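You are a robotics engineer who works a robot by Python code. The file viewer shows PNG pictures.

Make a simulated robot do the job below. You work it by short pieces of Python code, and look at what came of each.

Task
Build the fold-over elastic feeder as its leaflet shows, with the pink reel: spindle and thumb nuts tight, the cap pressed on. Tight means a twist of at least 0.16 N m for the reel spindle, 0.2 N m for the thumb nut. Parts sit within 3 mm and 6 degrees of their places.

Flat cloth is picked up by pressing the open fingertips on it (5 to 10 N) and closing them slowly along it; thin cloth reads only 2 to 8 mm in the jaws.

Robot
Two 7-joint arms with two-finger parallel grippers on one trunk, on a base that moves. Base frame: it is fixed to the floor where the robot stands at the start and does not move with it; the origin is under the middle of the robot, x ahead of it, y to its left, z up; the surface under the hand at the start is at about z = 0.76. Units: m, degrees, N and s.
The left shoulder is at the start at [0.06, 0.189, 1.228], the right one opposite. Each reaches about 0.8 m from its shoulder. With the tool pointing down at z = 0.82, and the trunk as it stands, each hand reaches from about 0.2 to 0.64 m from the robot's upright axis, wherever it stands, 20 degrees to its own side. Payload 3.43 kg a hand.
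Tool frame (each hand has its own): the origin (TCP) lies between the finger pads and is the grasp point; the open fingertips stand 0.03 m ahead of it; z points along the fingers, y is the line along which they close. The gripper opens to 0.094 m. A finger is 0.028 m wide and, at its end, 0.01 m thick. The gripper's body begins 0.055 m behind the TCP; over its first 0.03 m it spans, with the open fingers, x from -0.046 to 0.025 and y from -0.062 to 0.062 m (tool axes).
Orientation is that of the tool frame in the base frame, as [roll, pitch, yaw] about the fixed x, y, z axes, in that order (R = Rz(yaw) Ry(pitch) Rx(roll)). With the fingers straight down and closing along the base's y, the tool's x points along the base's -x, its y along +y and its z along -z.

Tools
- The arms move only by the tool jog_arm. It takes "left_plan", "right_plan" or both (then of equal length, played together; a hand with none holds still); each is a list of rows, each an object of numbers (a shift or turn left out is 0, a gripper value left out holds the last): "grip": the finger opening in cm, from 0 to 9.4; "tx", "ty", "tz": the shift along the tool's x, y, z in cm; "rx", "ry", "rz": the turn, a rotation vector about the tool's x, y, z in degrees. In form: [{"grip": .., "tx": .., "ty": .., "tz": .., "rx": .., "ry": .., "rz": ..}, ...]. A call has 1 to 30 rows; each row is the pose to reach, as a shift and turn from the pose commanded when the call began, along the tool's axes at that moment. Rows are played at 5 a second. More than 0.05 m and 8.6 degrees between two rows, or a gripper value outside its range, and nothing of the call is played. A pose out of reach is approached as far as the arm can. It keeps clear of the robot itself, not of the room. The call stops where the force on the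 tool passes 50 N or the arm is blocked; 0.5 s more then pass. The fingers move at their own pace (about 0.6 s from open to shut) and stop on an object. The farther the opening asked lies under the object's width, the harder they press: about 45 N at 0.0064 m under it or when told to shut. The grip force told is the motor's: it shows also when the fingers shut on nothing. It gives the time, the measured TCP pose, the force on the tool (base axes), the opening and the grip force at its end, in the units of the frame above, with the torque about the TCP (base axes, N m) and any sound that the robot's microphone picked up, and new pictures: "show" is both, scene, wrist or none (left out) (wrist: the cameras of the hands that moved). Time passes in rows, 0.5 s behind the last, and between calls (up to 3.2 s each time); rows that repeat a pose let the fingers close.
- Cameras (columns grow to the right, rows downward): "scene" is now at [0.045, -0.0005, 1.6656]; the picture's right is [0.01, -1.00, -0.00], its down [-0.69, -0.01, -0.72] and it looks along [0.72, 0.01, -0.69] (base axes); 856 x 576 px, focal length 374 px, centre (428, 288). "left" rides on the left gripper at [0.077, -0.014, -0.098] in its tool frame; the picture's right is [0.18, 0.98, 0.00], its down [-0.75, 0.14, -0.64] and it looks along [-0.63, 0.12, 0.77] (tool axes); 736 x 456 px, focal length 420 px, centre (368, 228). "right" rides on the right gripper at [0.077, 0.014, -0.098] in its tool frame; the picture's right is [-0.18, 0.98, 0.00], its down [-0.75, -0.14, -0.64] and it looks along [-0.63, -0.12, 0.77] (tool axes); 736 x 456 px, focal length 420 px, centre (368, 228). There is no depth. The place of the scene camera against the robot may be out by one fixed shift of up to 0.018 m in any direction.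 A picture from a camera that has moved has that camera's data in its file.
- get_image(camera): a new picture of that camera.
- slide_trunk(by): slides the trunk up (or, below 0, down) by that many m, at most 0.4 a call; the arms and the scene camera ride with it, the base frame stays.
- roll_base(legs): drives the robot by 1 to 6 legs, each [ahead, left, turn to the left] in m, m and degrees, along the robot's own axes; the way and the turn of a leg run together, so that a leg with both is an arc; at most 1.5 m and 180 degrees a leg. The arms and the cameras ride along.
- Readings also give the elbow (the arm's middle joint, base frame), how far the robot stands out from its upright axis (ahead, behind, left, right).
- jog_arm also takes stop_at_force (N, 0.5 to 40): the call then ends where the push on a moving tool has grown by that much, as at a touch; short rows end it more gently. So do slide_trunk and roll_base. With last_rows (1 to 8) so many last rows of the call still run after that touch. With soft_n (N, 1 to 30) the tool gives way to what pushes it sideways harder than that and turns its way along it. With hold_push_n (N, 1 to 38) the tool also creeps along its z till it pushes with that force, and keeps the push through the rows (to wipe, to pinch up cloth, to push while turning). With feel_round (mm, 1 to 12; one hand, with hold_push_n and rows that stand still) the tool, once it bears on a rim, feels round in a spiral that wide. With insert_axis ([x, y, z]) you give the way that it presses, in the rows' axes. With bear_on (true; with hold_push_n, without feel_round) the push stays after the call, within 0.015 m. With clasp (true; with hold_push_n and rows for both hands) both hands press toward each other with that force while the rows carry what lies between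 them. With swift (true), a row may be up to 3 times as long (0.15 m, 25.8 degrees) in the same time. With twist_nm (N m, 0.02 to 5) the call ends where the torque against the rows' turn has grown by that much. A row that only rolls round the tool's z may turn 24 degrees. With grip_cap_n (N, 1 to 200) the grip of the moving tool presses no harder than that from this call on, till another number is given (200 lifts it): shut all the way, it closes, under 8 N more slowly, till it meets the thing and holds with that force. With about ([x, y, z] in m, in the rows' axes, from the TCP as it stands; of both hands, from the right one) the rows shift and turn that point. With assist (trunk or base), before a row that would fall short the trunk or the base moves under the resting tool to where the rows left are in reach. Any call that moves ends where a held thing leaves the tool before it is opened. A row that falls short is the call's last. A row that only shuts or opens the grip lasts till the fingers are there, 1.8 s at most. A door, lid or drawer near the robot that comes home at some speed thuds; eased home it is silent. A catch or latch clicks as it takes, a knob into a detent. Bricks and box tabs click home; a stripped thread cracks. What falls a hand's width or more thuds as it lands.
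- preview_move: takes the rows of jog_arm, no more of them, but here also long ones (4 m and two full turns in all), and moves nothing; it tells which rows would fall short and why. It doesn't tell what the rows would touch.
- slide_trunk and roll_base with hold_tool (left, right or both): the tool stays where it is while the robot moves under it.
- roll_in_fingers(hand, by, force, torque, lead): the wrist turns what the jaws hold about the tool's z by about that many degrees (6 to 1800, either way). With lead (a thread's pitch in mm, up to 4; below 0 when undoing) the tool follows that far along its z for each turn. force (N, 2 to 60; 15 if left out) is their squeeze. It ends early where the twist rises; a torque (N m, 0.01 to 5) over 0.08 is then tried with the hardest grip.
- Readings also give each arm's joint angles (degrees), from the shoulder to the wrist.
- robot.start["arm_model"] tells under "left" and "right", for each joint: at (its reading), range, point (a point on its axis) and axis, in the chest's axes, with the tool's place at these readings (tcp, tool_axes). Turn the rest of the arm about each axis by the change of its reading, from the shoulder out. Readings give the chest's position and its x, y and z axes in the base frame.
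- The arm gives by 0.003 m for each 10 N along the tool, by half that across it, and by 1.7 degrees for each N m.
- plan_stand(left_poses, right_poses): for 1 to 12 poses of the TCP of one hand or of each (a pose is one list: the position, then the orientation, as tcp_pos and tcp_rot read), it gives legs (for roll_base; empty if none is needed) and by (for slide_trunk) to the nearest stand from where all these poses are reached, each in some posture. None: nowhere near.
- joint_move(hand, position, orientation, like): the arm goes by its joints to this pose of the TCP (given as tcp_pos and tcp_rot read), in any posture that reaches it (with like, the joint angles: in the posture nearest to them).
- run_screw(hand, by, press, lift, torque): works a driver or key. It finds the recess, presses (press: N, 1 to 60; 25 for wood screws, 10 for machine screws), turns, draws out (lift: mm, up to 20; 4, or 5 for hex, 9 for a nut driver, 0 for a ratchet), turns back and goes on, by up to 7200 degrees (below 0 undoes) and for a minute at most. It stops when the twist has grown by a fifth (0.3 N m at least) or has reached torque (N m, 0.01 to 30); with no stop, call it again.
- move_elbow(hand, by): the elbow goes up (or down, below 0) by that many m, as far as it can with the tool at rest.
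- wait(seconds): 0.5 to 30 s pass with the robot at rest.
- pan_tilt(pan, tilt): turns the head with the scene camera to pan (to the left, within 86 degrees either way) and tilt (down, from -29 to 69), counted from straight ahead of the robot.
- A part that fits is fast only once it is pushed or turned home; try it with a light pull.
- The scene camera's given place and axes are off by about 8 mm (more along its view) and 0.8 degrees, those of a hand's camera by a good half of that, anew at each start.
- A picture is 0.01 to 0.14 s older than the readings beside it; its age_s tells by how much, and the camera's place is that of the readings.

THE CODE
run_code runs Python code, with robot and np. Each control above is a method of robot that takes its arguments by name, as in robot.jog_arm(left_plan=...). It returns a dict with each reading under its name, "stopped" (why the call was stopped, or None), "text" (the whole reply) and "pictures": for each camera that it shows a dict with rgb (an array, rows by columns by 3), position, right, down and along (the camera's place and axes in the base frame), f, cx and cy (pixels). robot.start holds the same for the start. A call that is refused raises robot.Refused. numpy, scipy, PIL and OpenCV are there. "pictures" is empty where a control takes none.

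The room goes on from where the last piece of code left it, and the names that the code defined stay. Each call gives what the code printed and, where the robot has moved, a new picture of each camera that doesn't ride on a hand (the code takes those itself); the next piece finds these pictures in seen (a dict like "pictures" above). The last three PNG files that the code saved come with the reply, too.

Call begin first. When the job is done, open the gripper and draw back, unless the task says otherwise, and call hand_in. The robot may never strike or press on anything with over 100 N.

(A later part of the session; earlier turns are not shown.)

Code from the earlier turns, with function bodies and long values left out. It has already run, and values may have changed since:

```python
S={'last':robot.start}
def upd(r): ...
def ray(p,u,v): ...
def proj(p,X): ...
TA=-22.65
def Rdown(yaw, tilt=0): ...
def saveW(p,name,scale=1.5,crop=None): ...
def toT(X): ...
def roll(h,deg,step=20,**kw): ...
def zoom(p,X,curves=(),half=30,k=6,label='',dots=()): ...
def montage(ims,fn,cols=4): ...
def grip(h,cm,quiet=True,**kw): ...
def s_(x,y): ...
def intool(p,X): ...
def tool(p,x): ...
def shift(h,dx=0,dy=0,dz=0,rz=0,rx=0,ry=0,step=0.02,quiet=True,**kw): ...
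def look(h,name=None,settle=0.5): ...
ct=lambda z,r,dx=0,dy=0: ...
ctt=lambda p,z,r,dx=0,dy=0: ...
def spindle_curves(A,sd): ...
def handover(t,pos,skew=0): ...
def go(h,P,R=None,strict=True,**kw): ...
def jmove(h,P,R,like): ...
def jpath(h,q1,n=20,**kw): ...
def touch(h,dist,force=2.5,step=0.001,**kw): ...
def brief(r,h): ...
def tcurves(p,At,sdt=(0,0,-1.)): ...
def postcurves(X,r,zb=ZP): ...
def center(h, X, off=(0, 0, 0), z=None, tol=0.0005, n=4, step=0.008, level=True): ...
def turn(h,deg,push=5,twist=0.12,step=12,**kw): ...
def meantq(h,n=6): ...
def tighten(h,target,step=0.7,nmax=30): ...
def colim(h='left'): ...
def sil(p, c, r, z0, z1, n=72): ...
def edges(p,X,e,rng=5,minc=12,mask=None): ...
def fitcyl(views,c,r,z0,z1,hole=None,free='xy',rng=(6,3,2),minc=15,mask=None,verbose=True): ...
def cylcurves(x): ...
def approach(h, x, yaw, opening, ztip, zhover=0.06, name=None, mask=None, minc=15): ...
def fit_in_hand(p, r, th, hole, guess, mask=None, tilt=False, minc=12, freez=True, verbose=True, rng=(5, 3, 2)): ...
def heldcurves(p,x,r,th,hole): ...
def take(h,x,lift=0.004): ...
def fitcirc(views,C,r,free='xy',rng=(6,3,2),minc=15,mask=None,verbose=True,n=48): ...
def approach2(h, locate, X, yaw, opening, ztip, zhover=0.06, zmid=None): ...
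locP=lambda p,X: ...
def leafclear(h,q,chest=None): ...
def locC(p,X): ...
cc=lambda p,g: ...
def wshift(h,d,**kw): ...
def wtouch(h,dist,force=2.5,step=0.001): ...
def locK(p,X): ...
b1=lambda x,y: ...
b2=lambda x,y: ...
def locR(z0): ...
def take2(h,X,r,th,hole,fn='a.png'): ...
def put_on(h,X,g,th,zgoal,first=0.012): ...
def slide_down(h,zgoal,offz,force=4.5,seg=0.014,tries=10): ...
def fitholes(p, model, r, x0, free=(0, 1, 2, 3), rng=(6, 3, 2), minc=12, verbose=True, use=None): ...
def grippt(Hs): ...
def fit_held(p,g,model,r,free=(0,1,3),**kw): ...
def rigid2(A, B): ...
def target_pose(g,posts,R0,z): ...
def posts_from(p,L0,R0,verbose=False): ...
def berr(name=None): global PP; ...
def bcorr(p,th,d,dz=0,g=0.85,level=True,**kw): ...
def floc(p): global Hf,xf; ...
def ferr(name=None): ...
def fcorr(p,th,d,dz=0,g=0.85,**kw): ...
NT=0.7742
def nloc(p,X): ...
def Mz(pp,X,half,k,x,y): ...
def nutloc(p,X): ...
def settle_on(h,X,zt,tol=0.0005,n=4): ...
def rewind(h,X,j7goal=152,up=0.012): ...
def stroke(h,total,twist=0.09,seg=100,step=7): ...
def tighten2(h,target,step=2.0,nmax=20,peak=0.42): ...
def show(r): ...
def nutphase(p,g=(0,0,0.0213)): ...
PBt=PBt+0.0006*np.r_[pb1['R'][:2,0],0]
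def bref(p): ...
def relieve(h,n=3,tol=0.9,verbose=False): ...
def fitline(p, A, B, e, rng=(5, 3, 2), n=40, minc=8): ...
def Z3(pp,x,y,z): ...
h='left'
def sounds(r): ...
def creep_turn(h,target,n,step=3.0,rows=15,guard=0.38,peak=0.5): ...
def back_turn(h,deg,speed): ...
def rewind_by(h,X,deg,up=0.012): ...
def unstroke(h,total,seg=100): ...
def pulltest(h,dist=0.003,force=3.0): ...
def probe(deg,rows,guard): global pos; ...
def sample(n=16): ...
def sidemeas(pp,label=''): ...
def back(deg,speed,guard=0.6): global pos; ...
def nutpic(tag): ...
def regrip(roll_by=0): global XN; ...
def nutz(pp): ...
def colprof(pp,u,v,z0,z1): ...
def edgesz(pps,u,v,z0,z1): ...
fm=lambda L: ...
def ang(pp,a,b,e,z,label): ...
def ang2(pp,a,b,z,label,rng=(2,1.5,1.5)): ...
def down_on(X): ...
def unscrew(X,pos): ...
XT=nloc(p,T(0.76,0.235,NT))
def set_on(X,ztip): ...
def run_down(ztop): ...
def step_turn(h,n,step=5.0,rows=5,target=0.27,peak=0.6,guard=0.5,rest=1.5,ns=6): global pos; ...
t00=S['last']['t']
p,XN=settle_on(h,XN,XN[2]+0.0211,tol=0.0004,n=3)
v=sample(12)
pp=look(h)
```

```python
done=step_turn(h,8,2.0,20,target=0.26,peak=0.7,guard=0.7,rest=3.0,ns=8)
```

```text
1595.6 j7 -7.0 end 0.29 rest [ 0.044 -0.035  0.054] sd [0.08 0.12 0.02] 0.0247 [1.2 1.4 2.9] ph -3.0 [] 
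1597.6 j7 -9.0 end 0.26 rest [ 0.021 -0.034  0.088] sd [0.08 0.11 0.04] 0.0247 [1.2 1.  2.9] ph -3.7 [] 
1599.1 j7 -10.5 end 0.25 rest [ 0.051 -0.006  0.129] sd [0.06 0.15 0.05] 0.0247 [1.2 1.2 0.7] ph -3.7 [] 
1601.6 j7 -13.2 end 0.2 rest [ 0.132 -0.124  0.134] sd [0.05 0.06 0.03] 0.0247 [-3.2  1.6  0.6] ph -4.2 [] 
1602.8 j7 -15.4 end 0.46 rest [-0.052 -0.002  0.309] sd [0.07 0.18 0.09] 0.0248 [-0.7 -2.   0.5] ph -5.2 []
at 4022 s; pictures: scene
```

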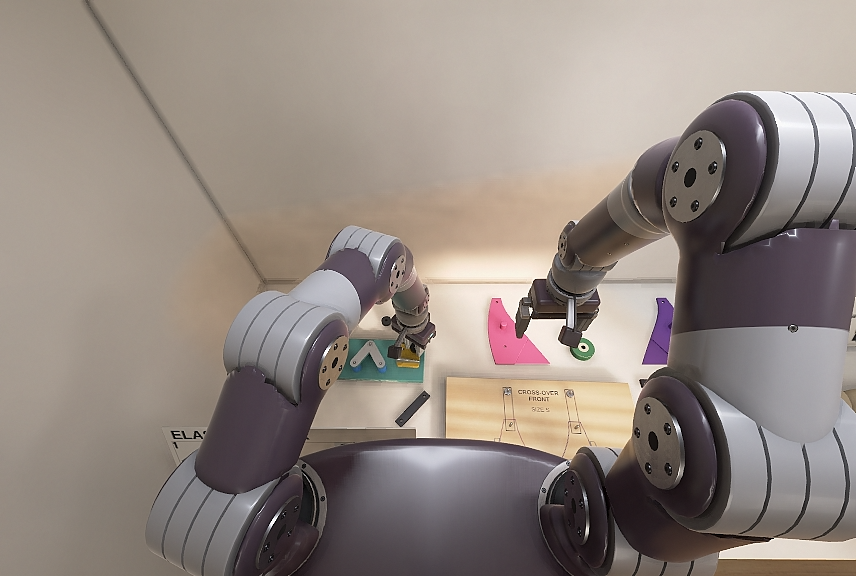

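```python
v=sample(12)
done=step_turn(h,2,1.0,15,target=0.38,peak=0.7,guard=0.45,rest=4.0,ns=12)
```

```text
mean [ -0.035  -0.03    0.268  -0.625  -1.842   0.25   24.8    44.975 -15.325]
std  [0.08  0.172 0.051 1.289 0.645 0.494 0.    0.449 0.238]
1603.1 j7 -15.3 end 0.59 rest [-0.062 -0.193  0.335] sd [0.04 0.07 0.04] 0.0249 [-1.6 -1.8  0.1] ph -6.2 [] 
1602.7 j7 -15.0 end 0.45 rest [ 0.011 -0.331  0.348] sd [0.04 0.07 0.03] 0.025 [3.3 0.2 0.4] ph -7.5 []
at 4056 s; pictures: scene
```

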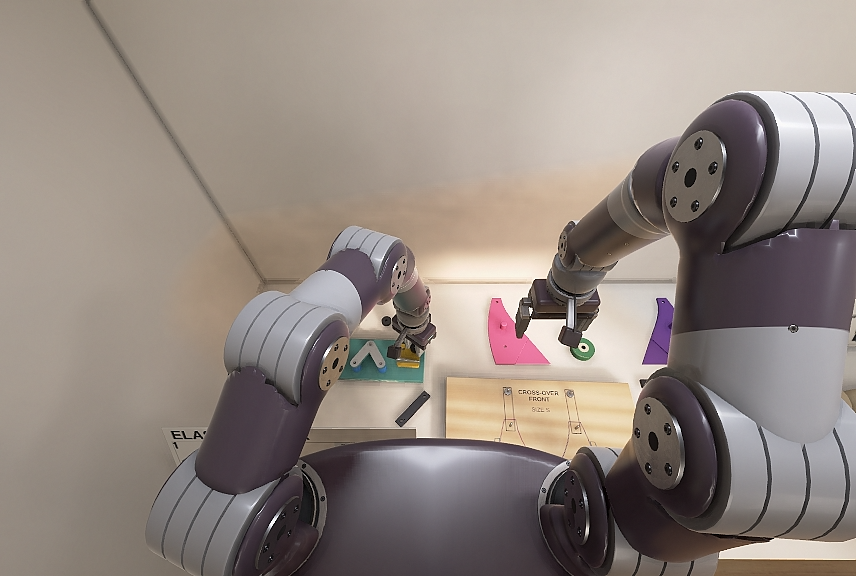

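```python
import inspect
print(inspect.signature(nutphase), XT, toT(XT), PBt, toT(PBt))
p0=look(h)
X2=tool(p0,[0,0,0.0211]); print(toT(X2))
r=grip(h,3.3)
p1=look(h,None,1.0)
X2=nutloc(p1,np.r_[X2[:2],0.798]);print(toT(X2))
try:
    print('phase',nutphase(p1,X2))
    upd(robot.wait(seconds=5));p2=look(h);print('phase',nutphase(p2,X2))
except Exception as e: print(e)
shift(h,dz=-0.015,step=0.004)
p3=look(h);saveW(p3,'a.png')
print(S['last']['text'])
```

```text
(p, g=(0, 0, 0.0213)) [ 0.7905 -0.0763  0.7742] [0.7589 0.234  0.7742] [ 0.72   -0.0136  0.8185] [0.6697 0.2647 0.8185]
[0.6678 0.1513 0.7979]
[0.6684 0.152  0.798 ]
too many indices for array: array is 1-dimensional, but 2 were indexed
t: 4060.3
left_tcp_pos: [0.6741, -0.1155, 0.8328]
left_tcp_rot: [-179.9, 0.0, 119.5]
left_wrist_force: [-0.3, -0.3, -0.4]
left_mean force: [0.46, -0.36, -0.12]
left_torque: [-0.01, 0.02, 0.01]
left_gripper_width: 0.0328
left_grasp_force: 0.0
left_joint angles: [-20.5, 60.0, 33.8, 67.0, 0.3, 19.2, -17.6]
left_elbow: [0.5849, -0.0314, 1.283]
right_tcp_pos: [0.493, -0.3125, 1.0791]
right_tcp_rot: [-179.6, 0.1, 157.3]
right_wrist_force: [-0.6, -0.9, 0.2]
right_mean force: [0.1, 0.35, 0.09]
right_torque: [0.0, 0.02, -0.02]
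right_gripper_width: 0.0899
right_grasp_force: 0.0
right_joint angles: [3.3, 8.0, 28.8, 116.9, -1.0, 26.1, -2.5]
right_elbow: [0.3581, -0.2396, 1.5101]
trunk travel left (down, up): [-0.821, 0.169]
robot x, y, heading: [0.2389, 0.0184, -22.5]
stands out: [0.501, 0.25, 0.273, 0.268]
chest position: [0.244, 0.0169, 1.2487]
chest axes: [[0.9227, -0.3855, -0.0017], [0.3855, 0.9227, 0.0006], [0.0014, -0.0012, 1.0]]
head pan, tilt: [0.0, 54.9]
at 4060 s; pictures: scene, a.png
```

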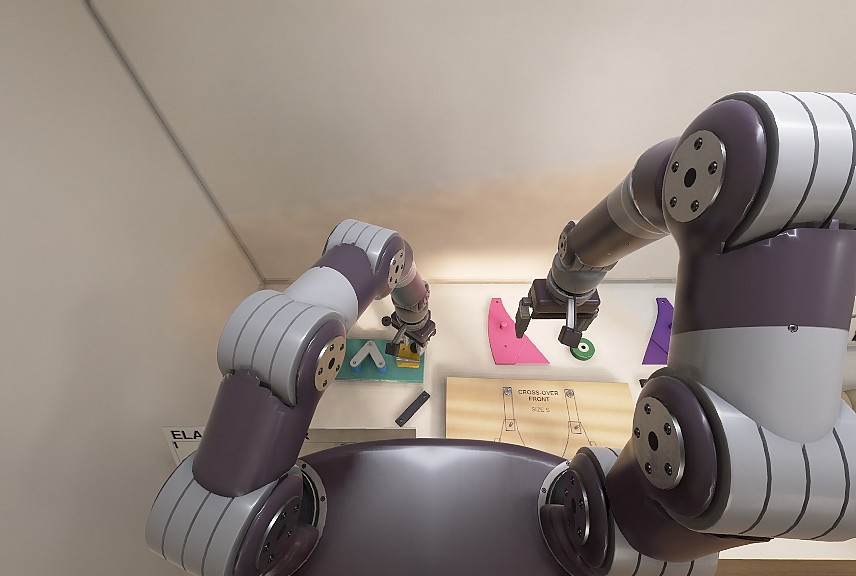

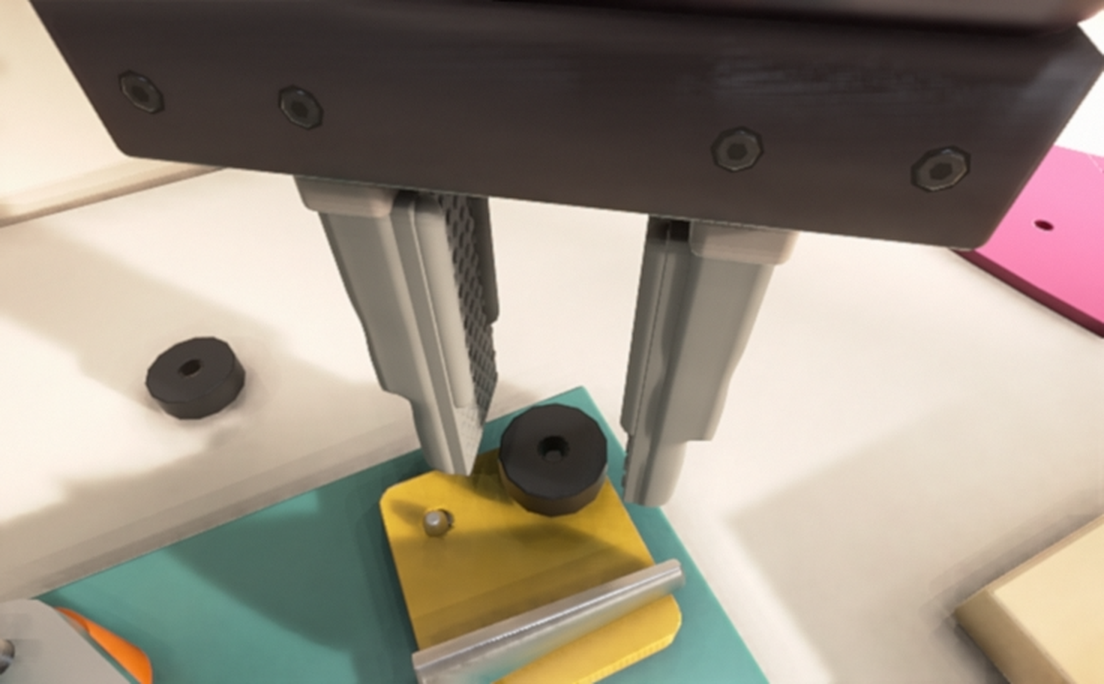

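```python
for p in (p1,p3):
    print('phase',nutphase(p,intool(p,X2)))
upd(robot.wait(seconds=8));p4=look(h);print('phase',nutphase(p4,intool(p4,X2)))
pS2=p4
shift(h,dz=-0.04,step=0.01)
p,XT=approach2(h,nloc,XT,TA-10,3.8,NT-0.0092,zhover=0.03)
saveW(p,'a.png');print(toT(XT),S['last'][h+'_joint angles'])
```

```text
phase -8.964285714285715
phase -6.464285714285712
phase -6.714285714285715
fit T [0.7592 0.2336 0.7742] r 0.0129 z0 0.7642 hole 0.0033 n 84 med 0.61
fit T [0.7591 0.2352 0.7742] r 0.0129 z0 0.7642 hole 0.0033 n 76 med 0.65
  off mm [-0.37  0.41] z 0.8159 tilt [0.04 0.01]
fit T [0.7584 0.2347 0.7742] r 0.0129 z0 0.7642 hole 0.0033 n 74 med 0.5
  off mm [1.18 0.44] z 0.8072 tilt [-0.01  0.01]
fit T [0.7595 0.2351 0.7742] r 0.0129 z0 0.7642 hole 0.0033 n 76 med 0.55
  off mm [-0.07 -0.54] z 0.7948 tilt [-0.01  0.02]
fit T [0.7595 0.2351 0.7742] r 0.0129 z0 0.7642 hole 0.0033 n 77 med 0.55
  off mm [-0.06 -0.52] z 0.7948 tilt [-0.01  0.02]
fit T [0.761  0.2349 0.7742] r 0.0129 z0 0.7642 hole 0.0033 n 76 med 0.63
  off mm [-0.39  1.05] z 0.7955 tilt [0.02 0.03]
fit T [0.7588 0.235  0.7742] r 0.0129 z0 0.7642 hole 0.0033 n 74 med 0.54
final off [ 0.48 -0.3  20.99] z 0.7951943268568712 [0.15, -0.18, 0.07]
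[0.7588 0.235  0.7742] [-7.5, 81.6, 19.7, 44.7, 0.0, 33.8, -2.6]
at 4080 s; pictures: scene, a.png
```

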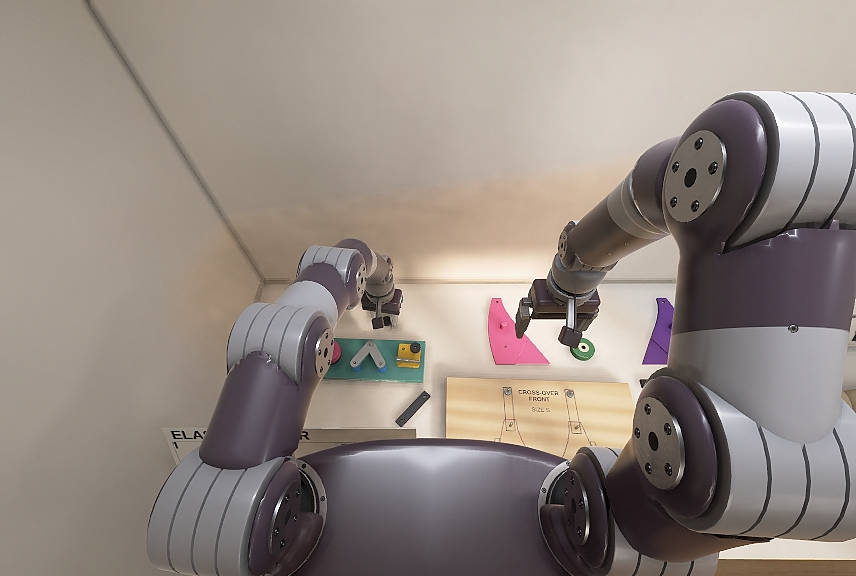

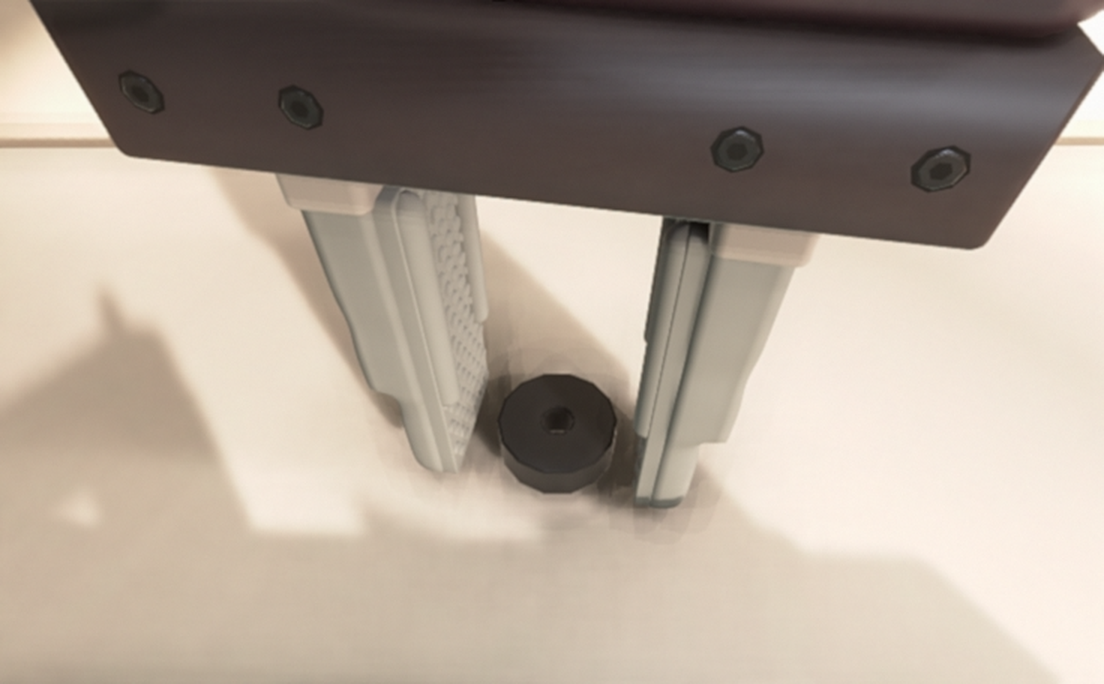

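```python
gN=take2(h,XT,0.0131,0.010,0.0033);print(gN)
```

```text
l t 4081.2 T [0.7588, 0.2353, 0.7953] rot [-180.0, -0.1, 147.1] F [-0.1, -0.3, -0.3] Tq [0.03, -0.03, 0.01] w 0.0253 gf 44.8 j7 -2.6  
in hand mm [ 0.41  0.1  20.81] tilt 0.0 n 63 med 0.31
l t 4084.1 T [0.7595, 0.2351, 0.8158] rot [-180.0, -0.1, 147.1] F [0.7, -0.8, -0.5] Tq [-0.01, -0.03, 0.01] w 0.0253 gf 45.4 j7 -2.6  
in hand mm [ 0.45  0.04 20.81] tilt 0.0 n 63 med 0.33
[0.0005 0.     0.0208]
at 4085 s; pictures: scene, a.png
```

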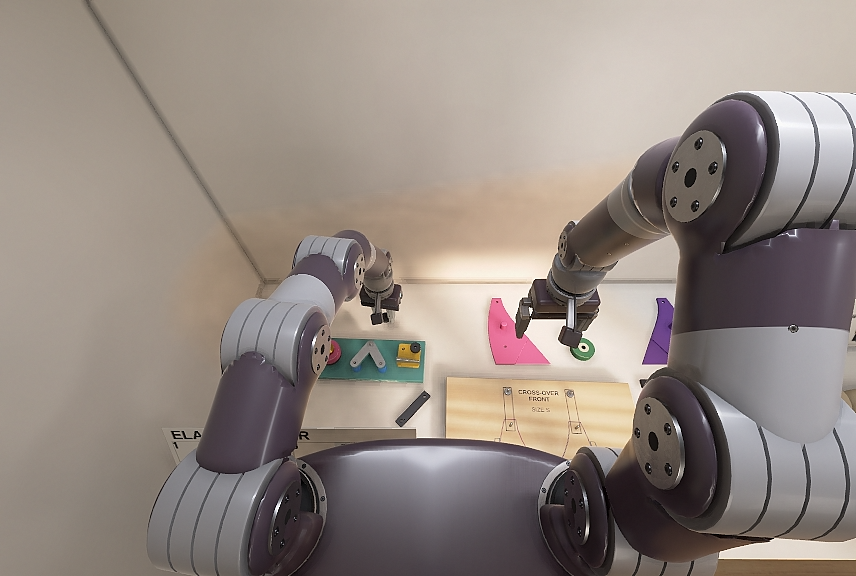

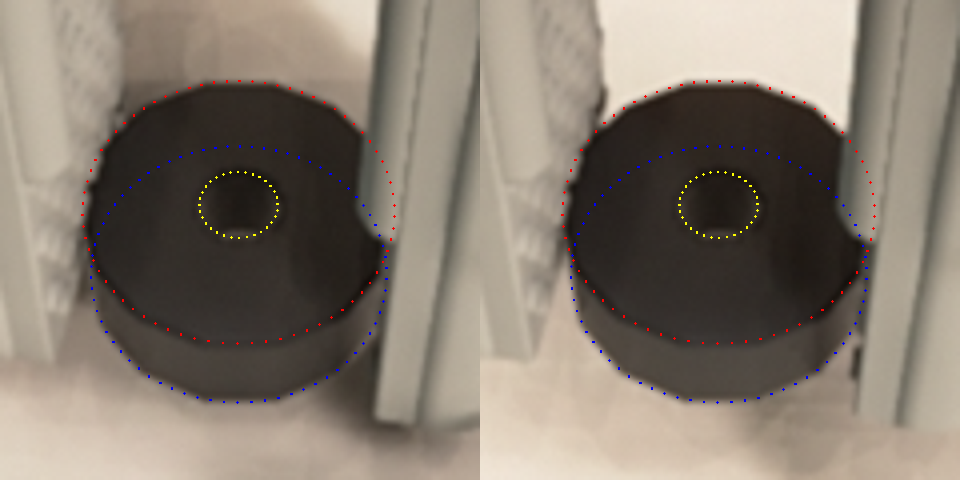

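```python
offN=np.array([gN[0],gN[1],0.0349])
p=look(h)
go(h,[p['P'][0],p['P'][1],0.885],Rdown(TA-10),step=0.015,quiet=True)
go(h,[PBt[0],PBt[1],0.885],Rdown(TA-10),step=0.015,quiet=True)
p=look(h);saveW(p,'a.png')
j7=S['last'][h+'_joint angles'][6];print(j7)
roll(h,-(155-j7),step=12)
p=look(h);print(S['last'][h+'_joint angles'],toT(p['P']),S['last'][h+'_tcp_rot'],intool(p,PBt))
saveW(p,'b.png')
print(fit_in_hand(p,0.0131,0.010,0.0033,gN,freez=False))
```

```text
-4.6
[-4.9, 46.8, 37.5, 78.4, 0.4, 17.0, 154.2] [0.6685 0.2643 0.8858] [np.float64(179.92399871720596), np.float64(-0.22380109500324794), np.float64(-52.83921401218592)] [ 0.0005 -0.001   0.0673]
in hand mm [ 0.28  0.19 20.81] tilt 0.0 n 63 med 0.42
[0.0003 0.0002 0.0208 0.     0.    ]
at 4093 s; pictures: scene, a.png, b.png
```

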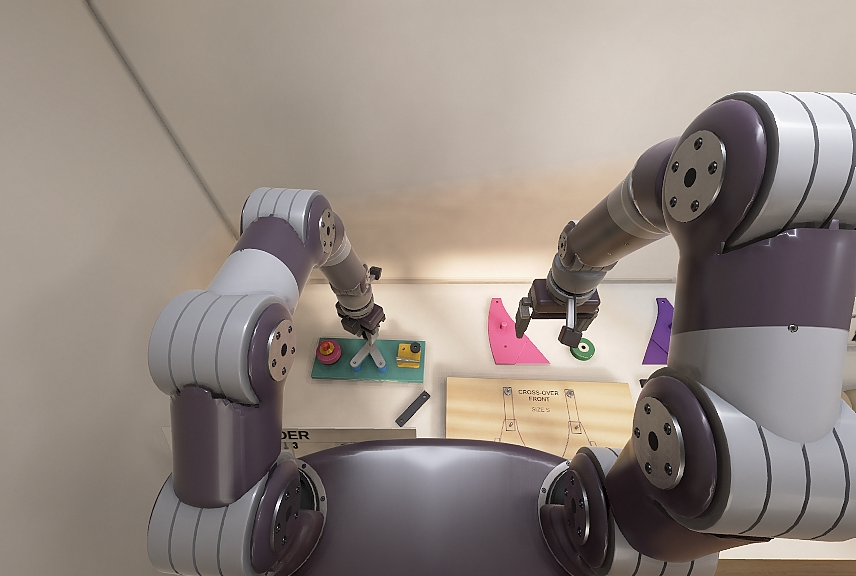

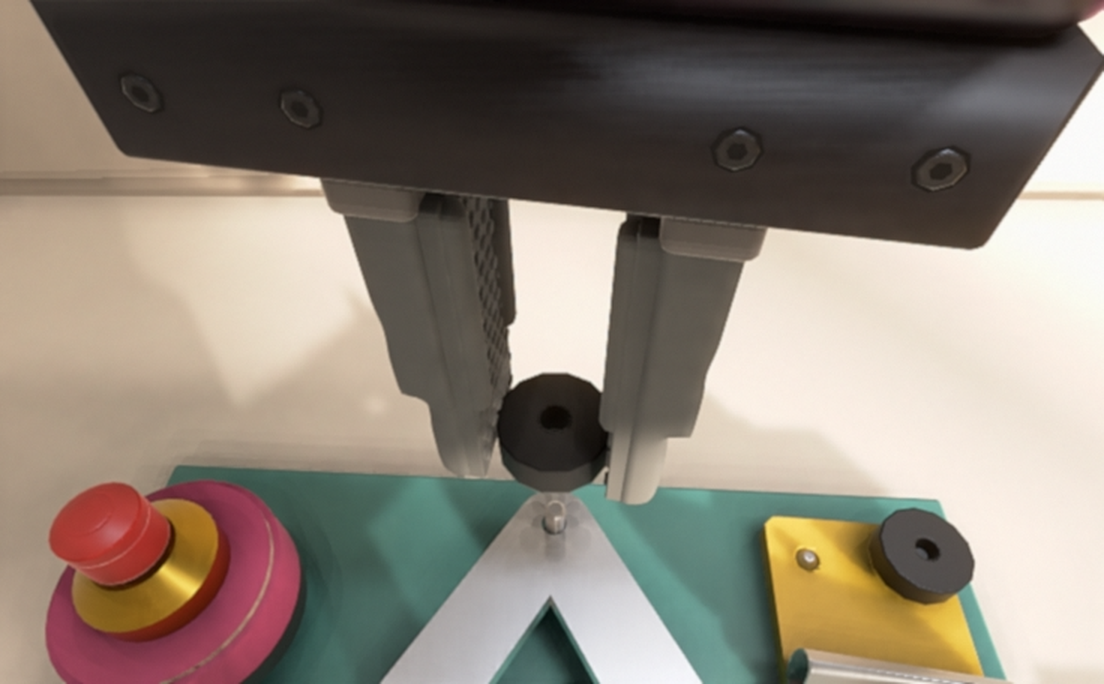

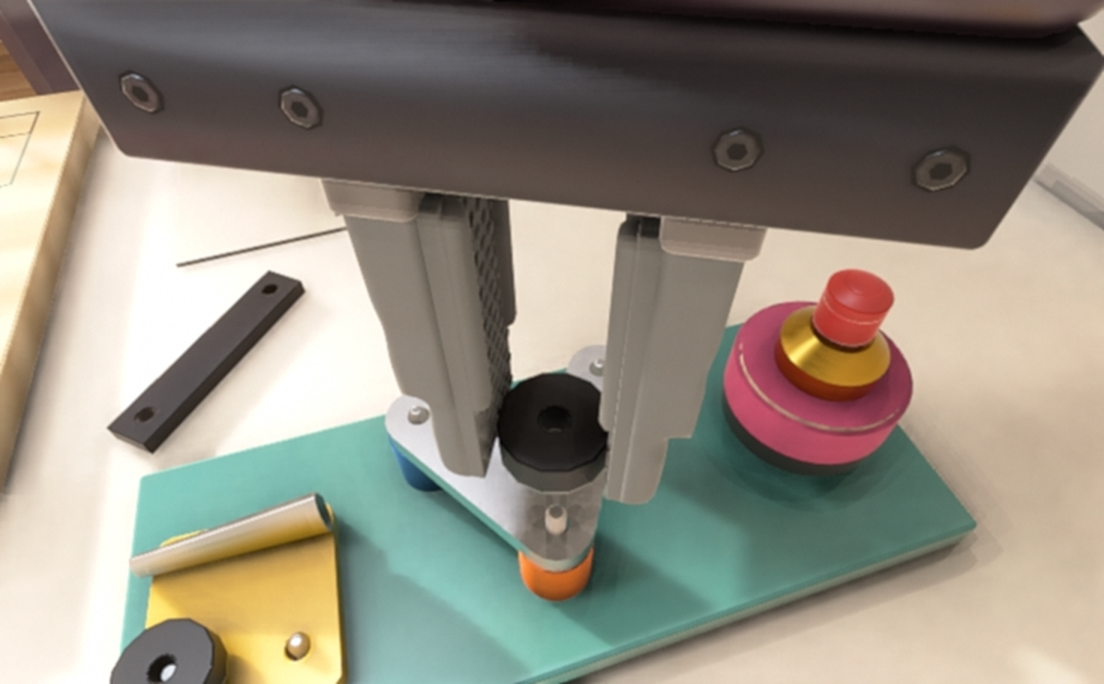

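```python
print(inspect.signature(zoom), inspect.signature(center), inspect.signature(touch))
a=np.linspace(0,2*np.pi,30)
circ=lambda X,r:np.c_[X[0]+r*np.cos(a),X[1]+r*np.sin(a),np.full_like(a,X[2])]
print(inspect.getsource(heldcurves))
im=zoom(p,PBt,[circ(PBt,0.0025),circ(np.r_[PBt[:2],0.8088],0.0025)],half=30,k=8)
montage([im],'a.png')
```

```text
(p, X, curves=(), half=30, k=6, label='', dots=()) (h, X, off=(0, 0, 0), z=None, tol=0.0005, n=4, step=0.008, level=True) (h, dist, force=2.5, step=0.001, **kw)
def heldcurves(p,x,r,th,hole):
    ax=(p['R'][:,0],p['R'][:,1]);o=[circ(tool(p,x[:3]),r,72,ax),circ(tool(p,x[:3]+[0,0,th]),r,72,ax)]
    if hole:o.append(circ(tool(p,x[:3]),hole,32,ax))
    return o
at 4093 s; pictures: a.png
```

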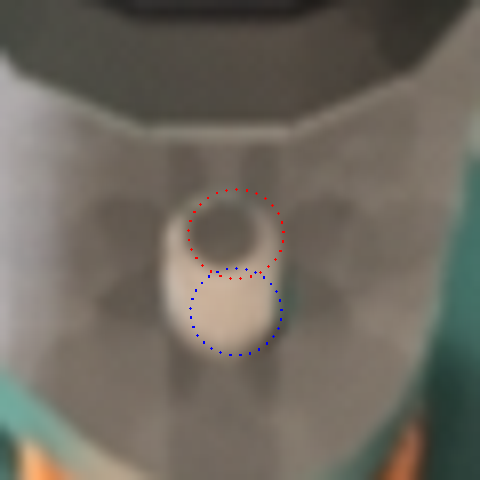

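```python
def circ(C,r,n=48,ax=(np.array([1.,0,0]),np.array([0,1.,0]))):
    a=np.linspace(0,2*np.pi,n+1);return np.asarray(C)+r*(np.cos(a)[:,None]*ax[0]+np.sin(a)[:,None]*ax[1])
q=proj(p,PBt)+np.array([14/8,0])
o,d=ray(p,*q);PB2=o+d*(0.8185-o[2])/d[2]
print(toT(PB2),toT(PBt))
offN=np.array([0.0003,0.0002,0.0349])
ok=set_on(PB2,0.8185);print(ok)
p=look(h);saveW(p,'a.png')
print(S['last'][h+'_joint angles'],S['last'][h+'_mean force'])
```

```text
[0.6695 0.264  0.8185] [0.6697 0.2647 0.8185]
centre err mm [0.33 0.05] z 0.8574 tilt 0.25 iters 4
l t 4102.2 T [0.6687, 0.264, 0.852] rot [-179.7, 0.0, -52.6] F [0.3, 0.9, 0.0] Tq [0.02, -0.06, -0.01] w 0.0253 gf 45.4 j7 156.0 | STOP: stopped in row 16 (left hand): the force on the tool changed by as much as was asked; the commanded pose now l 
bottom 0.8167 [0.17 0.26 0.34] [ 0.72 -0.34 33.12]
l t 4106.2 T [0.6689, 0.2641, 0.852] rot [-179.7, 0.0, -52.6] F [0.2, 0.6, 0.5] Tq [0.03, -0.01, -0.04] w 0.0253 gf 44.8 j7 156.0 | STOP: stopped in row 5 (left hand): the force on the tool changed by as much as was asked; the commanded pose now li 
bottom 0.8167 [-0.    0.26  0.26] [ 0.6  -0.18 33.07]
l t 4110.0 T [0.6689, 0.264, 0.8521] rot [-179.7, 0.0, -52.6] F [0.8, 0.5, 0.4] Tq [0.0, 0.03, 0.0] w 0.0253 gf 45.3 j7 155.9 | STOP: stopped in row 3 (left hand): the force on the tool changed by as much as was asked; the commanded pose now li 
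bottom 0.8167 [-0.18  0.36  0.14] [ 0.55 -0.23 33.12]
l t 4114.0 T [0.6694, 0.2636, 0.8515] rot [-179.7, 0.0, -52.6] F [-0.2, -0.3, 0.1] Tq [-0.01, 0.0, 0.03] w 0.0253 gf 45.5 j7 155.8 | STOP: stopped in row 3 (left hand): the force on the tool changed by as much as was asked; the commanded pose now li 
bottom 0.8164 [0.16 0.05 0.08] [-0.28  0.22 32.83]
l t 4118.9 T [0.6687, 0.2645, 0.8476] rot [-179.8, 0.1, -52.6] F [-2.2, 1.6, -0.3] Tq [0.02, 0.05, -0.03] w 0.0253 gf 45.1 j7 155.6 | STOP: stopped in row 9 (left hand): the force on the tool changed by as much as was asked; the commanded pose now li 
bottom 0.8131 [-2.42  1.64 -0.14] [ 1.18  0.23 29.49]
True
[-5.0, 54.0, 37.1, 73.2, -0.5, 15.7, 155.5] [-2.24, 1.4, 0.05]
at 4122 s; pictures: scene, a.png
```

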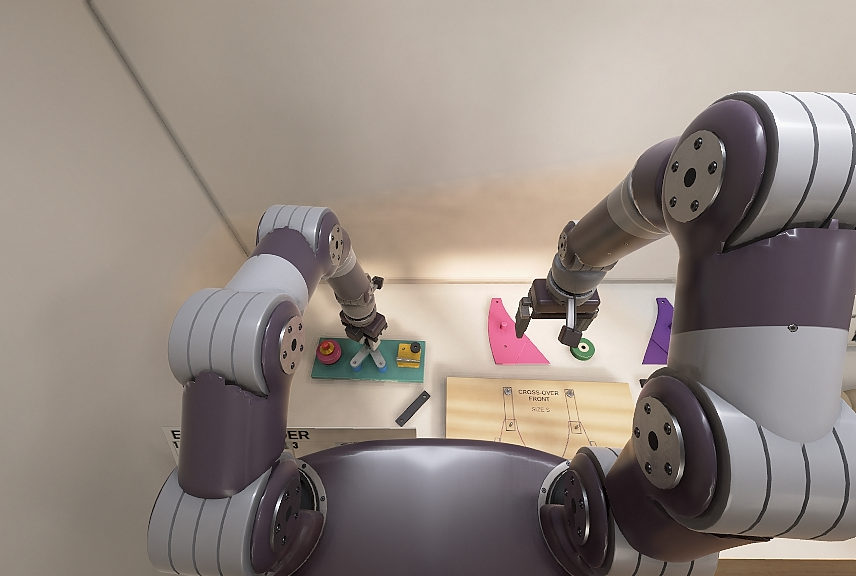

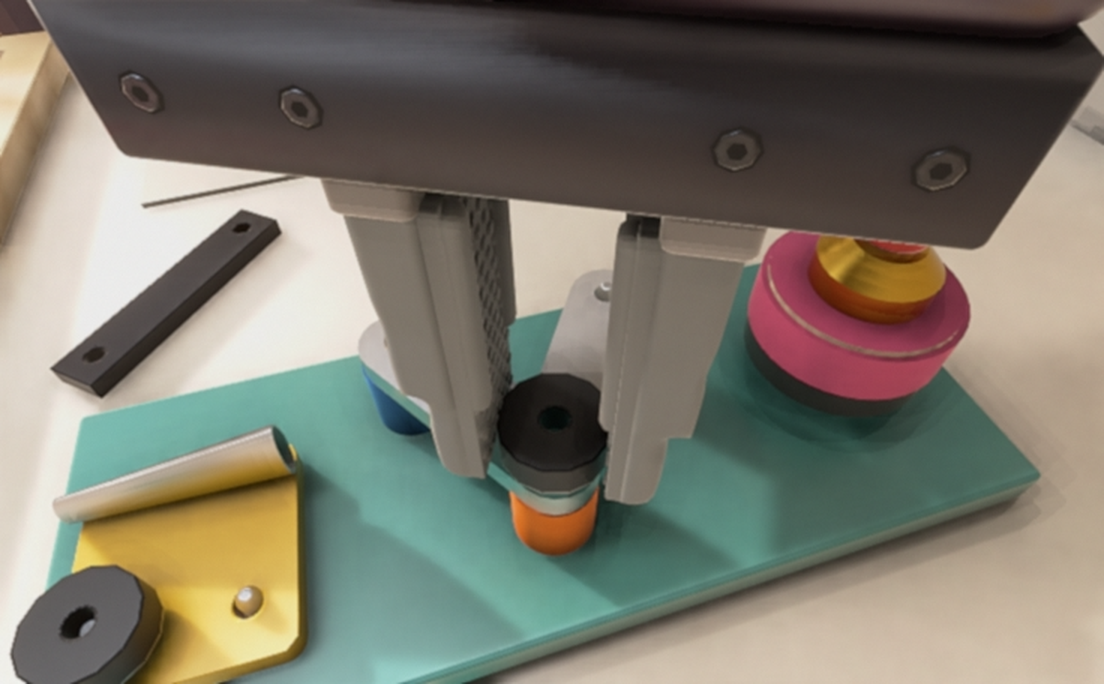

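```python
relieve(h,3,1.0,verbose=True)
r=touch(h,0.003,3.0,0.0005)
p=look(h,None,0.8);print('bottom',p['P'][2]-offN[2],S['last'][h+'_mean force'])
XB,pos,st=run_down(0.8222)
print(pos,st)
p=look(h);saveW(p,'a.png')
```

```text
F [-2.16  1.63 -0.33] Tq [ 0.025  0.07  -0.01 ]
  F [ 0.21  0.64 -0.37] Tq [ 0.01   0.045 -0.035]
l t 4125.2 T [0.6686, 0.2645, 0.8476] rot [-179.8, 0.0, -52.6] F [1.0, 1.2, -0.1] Tq [-0.02, 0.06, -0.01] w 0.0253 gf 44.9 j7 155.6 | STOP: stopped in row 3 (left hand): the force on the tool changed by as much as was asked; the commanded pose now li 
bottom 0.8130852524849764 [1.04, 0.64, -0.28]
l t 4130.4 T [0.6697, 0.2649, 0.8467] rot [-179.9, 0.7, -155.6] F [1.9, 3.4, 2.2] Tq [-0.04, 0.03, 0.05] w 0.0253 gf 44.6 j7 54.1  
bottom 0.812 [2.91, 2.83, 2.25] 101.8
l t 4137.0 T [0.67, 0.2644, 0.8464] rot [179.9, 0.2, 101.5] F [-1.5, -4.2, 4.5] Tq [-0.25, 0.13, 0.04] w 0.0252 gf 45.3 j7 -51.5  
bottom 0.8116 [-1.76, -4.37, 4.85] 207.2
l t 4143.3 T [0.6701, 0.2633, 0.8463] rot [180.0, 0.0, -1.9] F [-2.1, 0.6, 2.5] Tq [-0.03, 0.03, 0.02] w 0.0249 gf 44.9 j7 -154.4  
bottom 0.8119 [-1.52, 0.7, 3.05] 309.8
  off [-0.49  0.63] dz 11.6 tilt [-0.2   0.12] nut [0.6689 0.2645 0.8252]
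  off [ 0.57 -0.41] dz -0.7 tilt [-0.18  0.09] nut [0.6703 0.2649 0.8252]
  off [ 0.54 -0.4 ] dz -0.7 tilt [-0.18  0.08] nut [0.6703 0.2649 0.8252]
l t 4159.5 T [0.6693, 0.2646, 0.8455] rot [-179.8, 0.1, -161.8] F [0.7, -0.1, -0.8] Tq [-0.05, -0.02, 0.05] w 0.0254 gf 44.7 j7 45.9  
   bottom 0.8105 [1.1, -0.33, -0.28]
l t 4163.4 T [0.6703, 0.2626, 0.8433] rot [180.0, 0.0, 93.3] F [-0.2, -2.6, 2.8] Tq [-0.04, 0.0, 0.04] w 0.0254 gf 45.1 j7 -59.2  
   bottom 0.8092 [-0.99, -2.86, 2.65]
l t 4169.9 T [0.6696, 0.2645, 0.8449] rot [180.0, -0.2, -5.4] F [0.1, 3.5, 2.9] Tq [0.02, 0.18, 0.0] w 0.0254 gf 44.9 j7 -157.5  
   bottom 0.8095 [-1.93, 1.97, 3.05]
pos 619.3
  off [-0.31  0.21] dz 10.6 tilt [-0.12  0.16] nut [0.669  0.2638 0.8244]
  off [-0.08  0.04] dz 0.3 tilt [-0.12  0.09] nut [0.6702 0.2645 0.8244]
l t 4186.3 T [0.6708, 0.2644, 0.8453] rot [-180.0, 0.4, -165.7] F [3.2, -0.2, 1.3] Tq [0.09, 0.05, 0.04] w 0.0253 gf 45.0 j7 43.1  
   bottom 0.8105 [2.69, -0.7, 1.68]
l t 4190.2 T [0.6688, 0.2641, 0.845] rot [179.4, 0.1, 89.2] F [1.3, -2.2, 2.4] Tq [0.05, -0.24, -0.02] w 0.0252 gf 44.8 j7 -62.9  
   bottom 0.8096 [1.35, -3.45, 2.09]
l t 4196.4 T [0.6696, 0.264, 0.8442] rot [179.9, 0.0, -5.4] F [-1.6, 0.9, -0.2] Tq [-0.18, -0.13, -0.01] w 0.0246 gf 45.2 j7 -157.9  
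   bottom 0.8086 [-1.76, 1.81, 0.09]
pos 925.6999999999999
  off [-0.62  0.6 ] dz 11.5 tilt [-0.44 -0.02] nut [0.6689 0.2641 0.8235]
  off [-0.55 -0.26] dz 0.4 tilt [ 0.02 -0.19] nut [0.6696 0.2655 0.8235]
  off [-0.51  0.34] dz 1.3 tilt [-0.01 -0.2 ] nut [0.6682 0.2657 0.8235]
l t 4212.7 T [0.6705, 0.2644, 0.842] rot [179.9, 0.1, -165.6] F [5.1, -0.4, 2.2] Tq [0.04, 0.01, 0.02] w 0.0257 gf 45.3 j7 42.4  
   bottom 0.8079 [4.7, -1.46, 1.4]
l t 4219.2 T [0.6698, 0.2637, 0.8427] rot [179.9, 0.2, 89.4] F [-2.1, -4.9, 0.0] Tq [-0.1, -0.05, 0.04] w 0.0257 gf 45.4 j7 -63.4  
   bottom 0.8076 [-2.02, -5.83, -0.02]
l t 4225.6 T [0.6692, 0.263, 0.8411] rot [180.0, 0.3, -4.0] F [-4.4, 5.2, 4.4] Tq [0.05, -0.04, 0.04] w 0.0257 gf 44.9 j7 -157.0  
   bottom 0.8068 [-3.36, 5.37, 4.09]
pos 1229.4
1229.4 False
at 4229 s; pictures: scene, a.png
```

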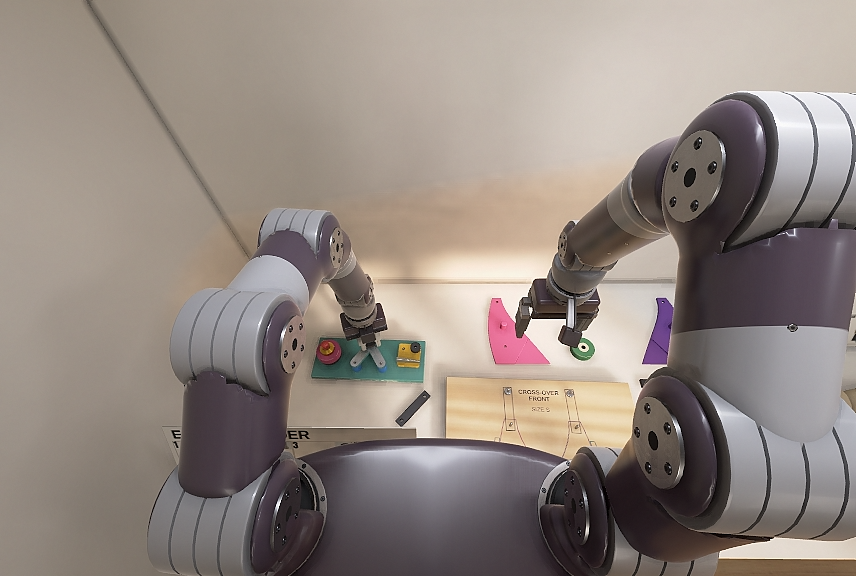

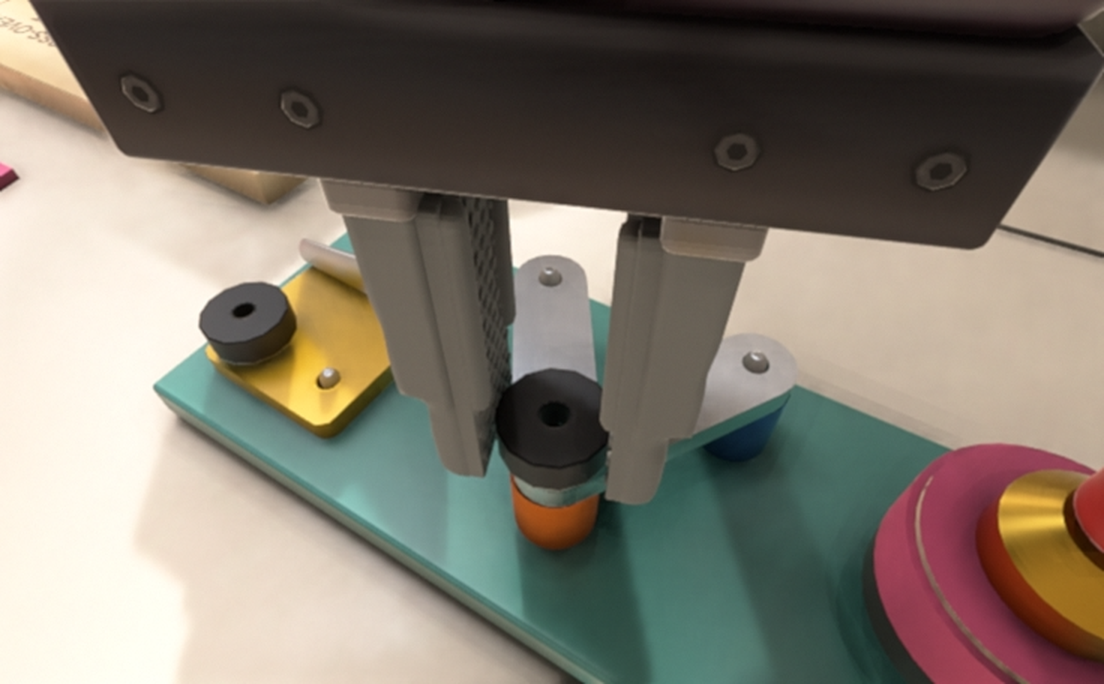

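```python
p,XB=rewind_by(h,XB,-305)
j0=S['last'][h+'_joint angles'][6]
r,p=stroke(h,j0+155,seg=60,step=4,twist=0.09)
d=j0-S['last'][h+'_joint angles'][6];pos+=d;XB[2]-=d/360*0.001
print(pos,r['stopped'],meantq(h,4),sounds(r))
saveW(p,'a.png')
```

```text
off [-0.58 -0.44] dz 10.0 tilt [0.17 0.1 ] nut [0.6689 0.2643 0.8227]
  off [-0.32 -0.37] dz 0.6 tilt [0.18 0.08] nut [0.6689 0.2644 0.8227]
l t 4244.4 T [0.6712, 0.2646, 0.8435] rot [-179.9, -0.1, -118.7] F [2.7, 0.1, 1.5] Tq [0.03, 0.0, 0.04] w 0.0248 gf 45.2 j7 88.8  
   bottom 0.8086 [3.12, -0.27, 1.94]
l t 4250.6 T [0.6706, 0.2641, 0.8433] rot [179.8, 0.0, -178.8] F [3.9, 0.0, 2.4] Tq [0.04, 0.01, 0.07] w 0.0248 gf 45.3 j7 29.3  
   bottom 0.8085 [3.23, -0.65, 2.28]
l t 4257.4 T [0.6706, 0.2627, 0.8424] rot [-180.0, 0.0, 120.9] F [-0.6, -2.8, 2.1] Tq [-0.07, -0.06, 0.05] w 0.0248 gf 45.1 j7 -31.6  
   bottom 0.8078 [-1.33, -2.35, 2.34]
l t 4259.7 T [0.6703, 0.2625, 0.8424] rot [180.0, 0.0, 99.4] F [-0.4, -2.5, 0.1] Tq [-0.03, -0.04, -0.12] w 0.0248 gf 45.2 j7 -53.1 | STOP: stopped in row 7 (left hand): the torque grew by the amount asked; the commanded pose is now the measured one 
   bottom 0.808 [-0.11, -2.95, -0.33]
1430.8000000000002 stopped in row 7 (left hand): the torque grew by the amount asked; the commanded pose is now the measured one (array([-0.05 , -0.035, -0.15 ]), array([-0.14  , -2.7925,  0.0075])) []
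at 4262 s; pictures: scene, a.png
```

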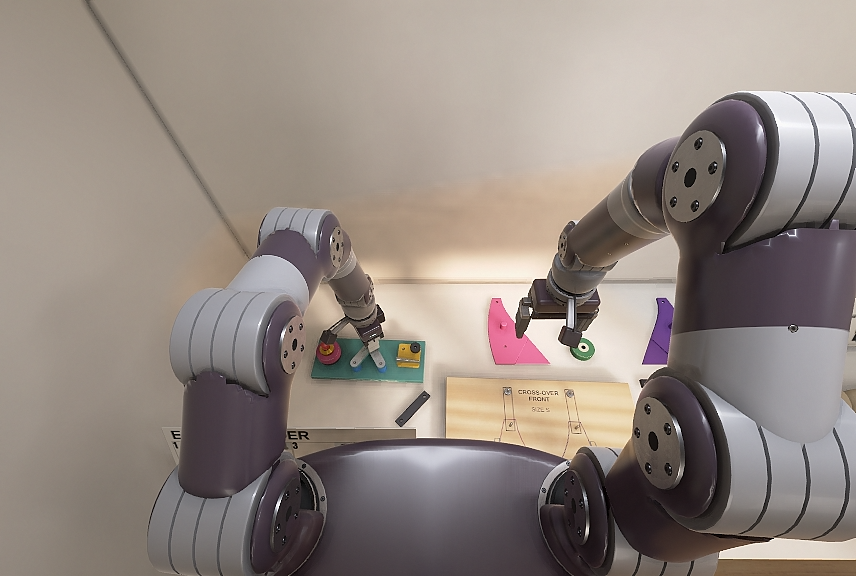

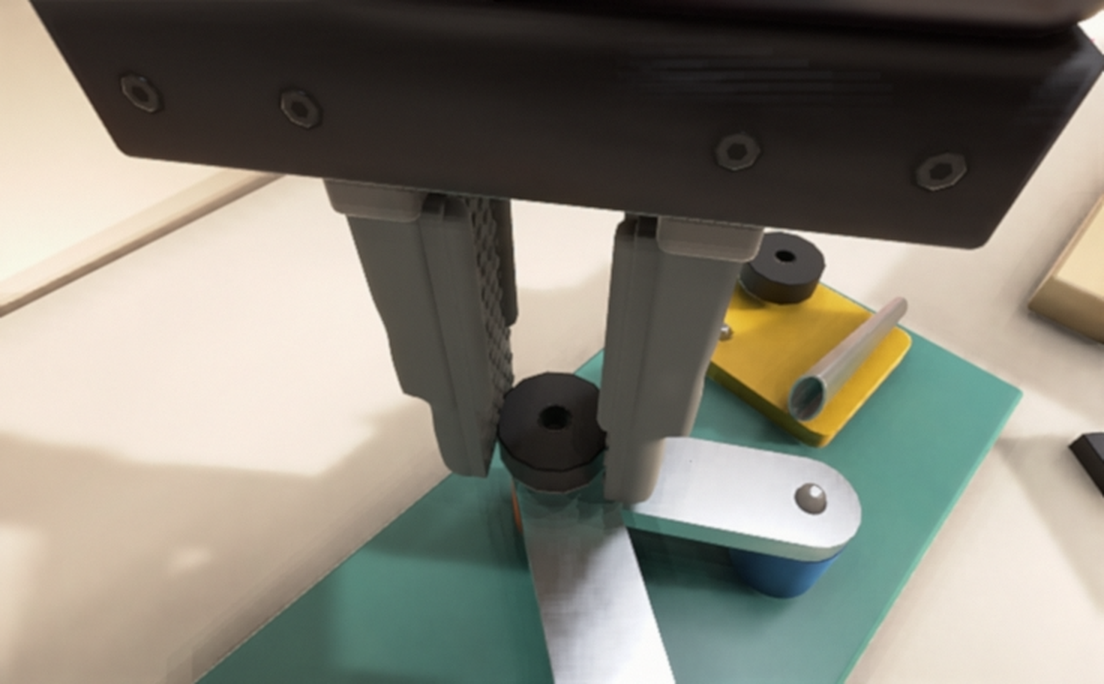

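```python
grip(h,3.2)
p,XB=settle_on(h,XB,XB[2]+0.0211)
t0,f0=meantq(h,4);print('zero',t0,f0)
grip(h,2.75);grip(h,0,grip_cap_n=200);relieve(h,2,1.5)
print(meantq(h,3))
hist=tighten2(h,0.28,2.0,22,peak=0.38)
print(meantq(h,8))
p=look(h);saveW(p,'a.png')
```

```text
off [-1.   -0.24] dz 0.3 tilt [-0.01  0.  ] nut [0.6708 0.2629 0.8221]
  off [0.23 0.47] dz -0.0 tilt [-0.05  0.08] nut [0.6698 0.2634 0.8221]
  off [0.22 0.48] dz -0.0 tilt [-0.05  0.08] nut [0.6698 0.2634 0.8221]
  off [-0.23 -0.67] dz 0.4 tilt [-0.06 -0.  ] nut [0.6705 0.2629 0.8221]
zero [-0.01   -0.0075  0.    ] [ 0.0625  0.12   -0.1275]
(array([-0.0067,  0.01  ,  0.0167]), array([-0.6967,  0.1333,  0.0133]))
(-54.4, 0.18, 0.143, 0.0249, [0.1, 0.3, -0.1])
(-56.1, 0.14, 0.173, 0.0249, [0.1, 0.1, -0.2])
(-58.1, 0.21, 0.183, 0.0249, [0.4, 0.0, -0.1])
(-60.1, 0.23, 0.21, 0.0249, [0.3, 0.3, 0.1])
(-61.8, 0.28, 0.233, 0.0249, [0.5, 0.2, -0.2])
(-64.2, 0.29, 0.26, 0.0249, [-0.9, -3.0, 0.1])
(-65.7, 0.29, 0.273, 0.0249, [-2.6, 1.1, 0.0])
(-67.6, 0.33, 0.31, 0.0249, [-2.3, 1.3, -0.1])
(array([-0.0163, -0.05  ,  0.275 ]), array([-2.5412,  1.1863,  0.1175]))
at 4294 s; pictures: scene, a.png
```

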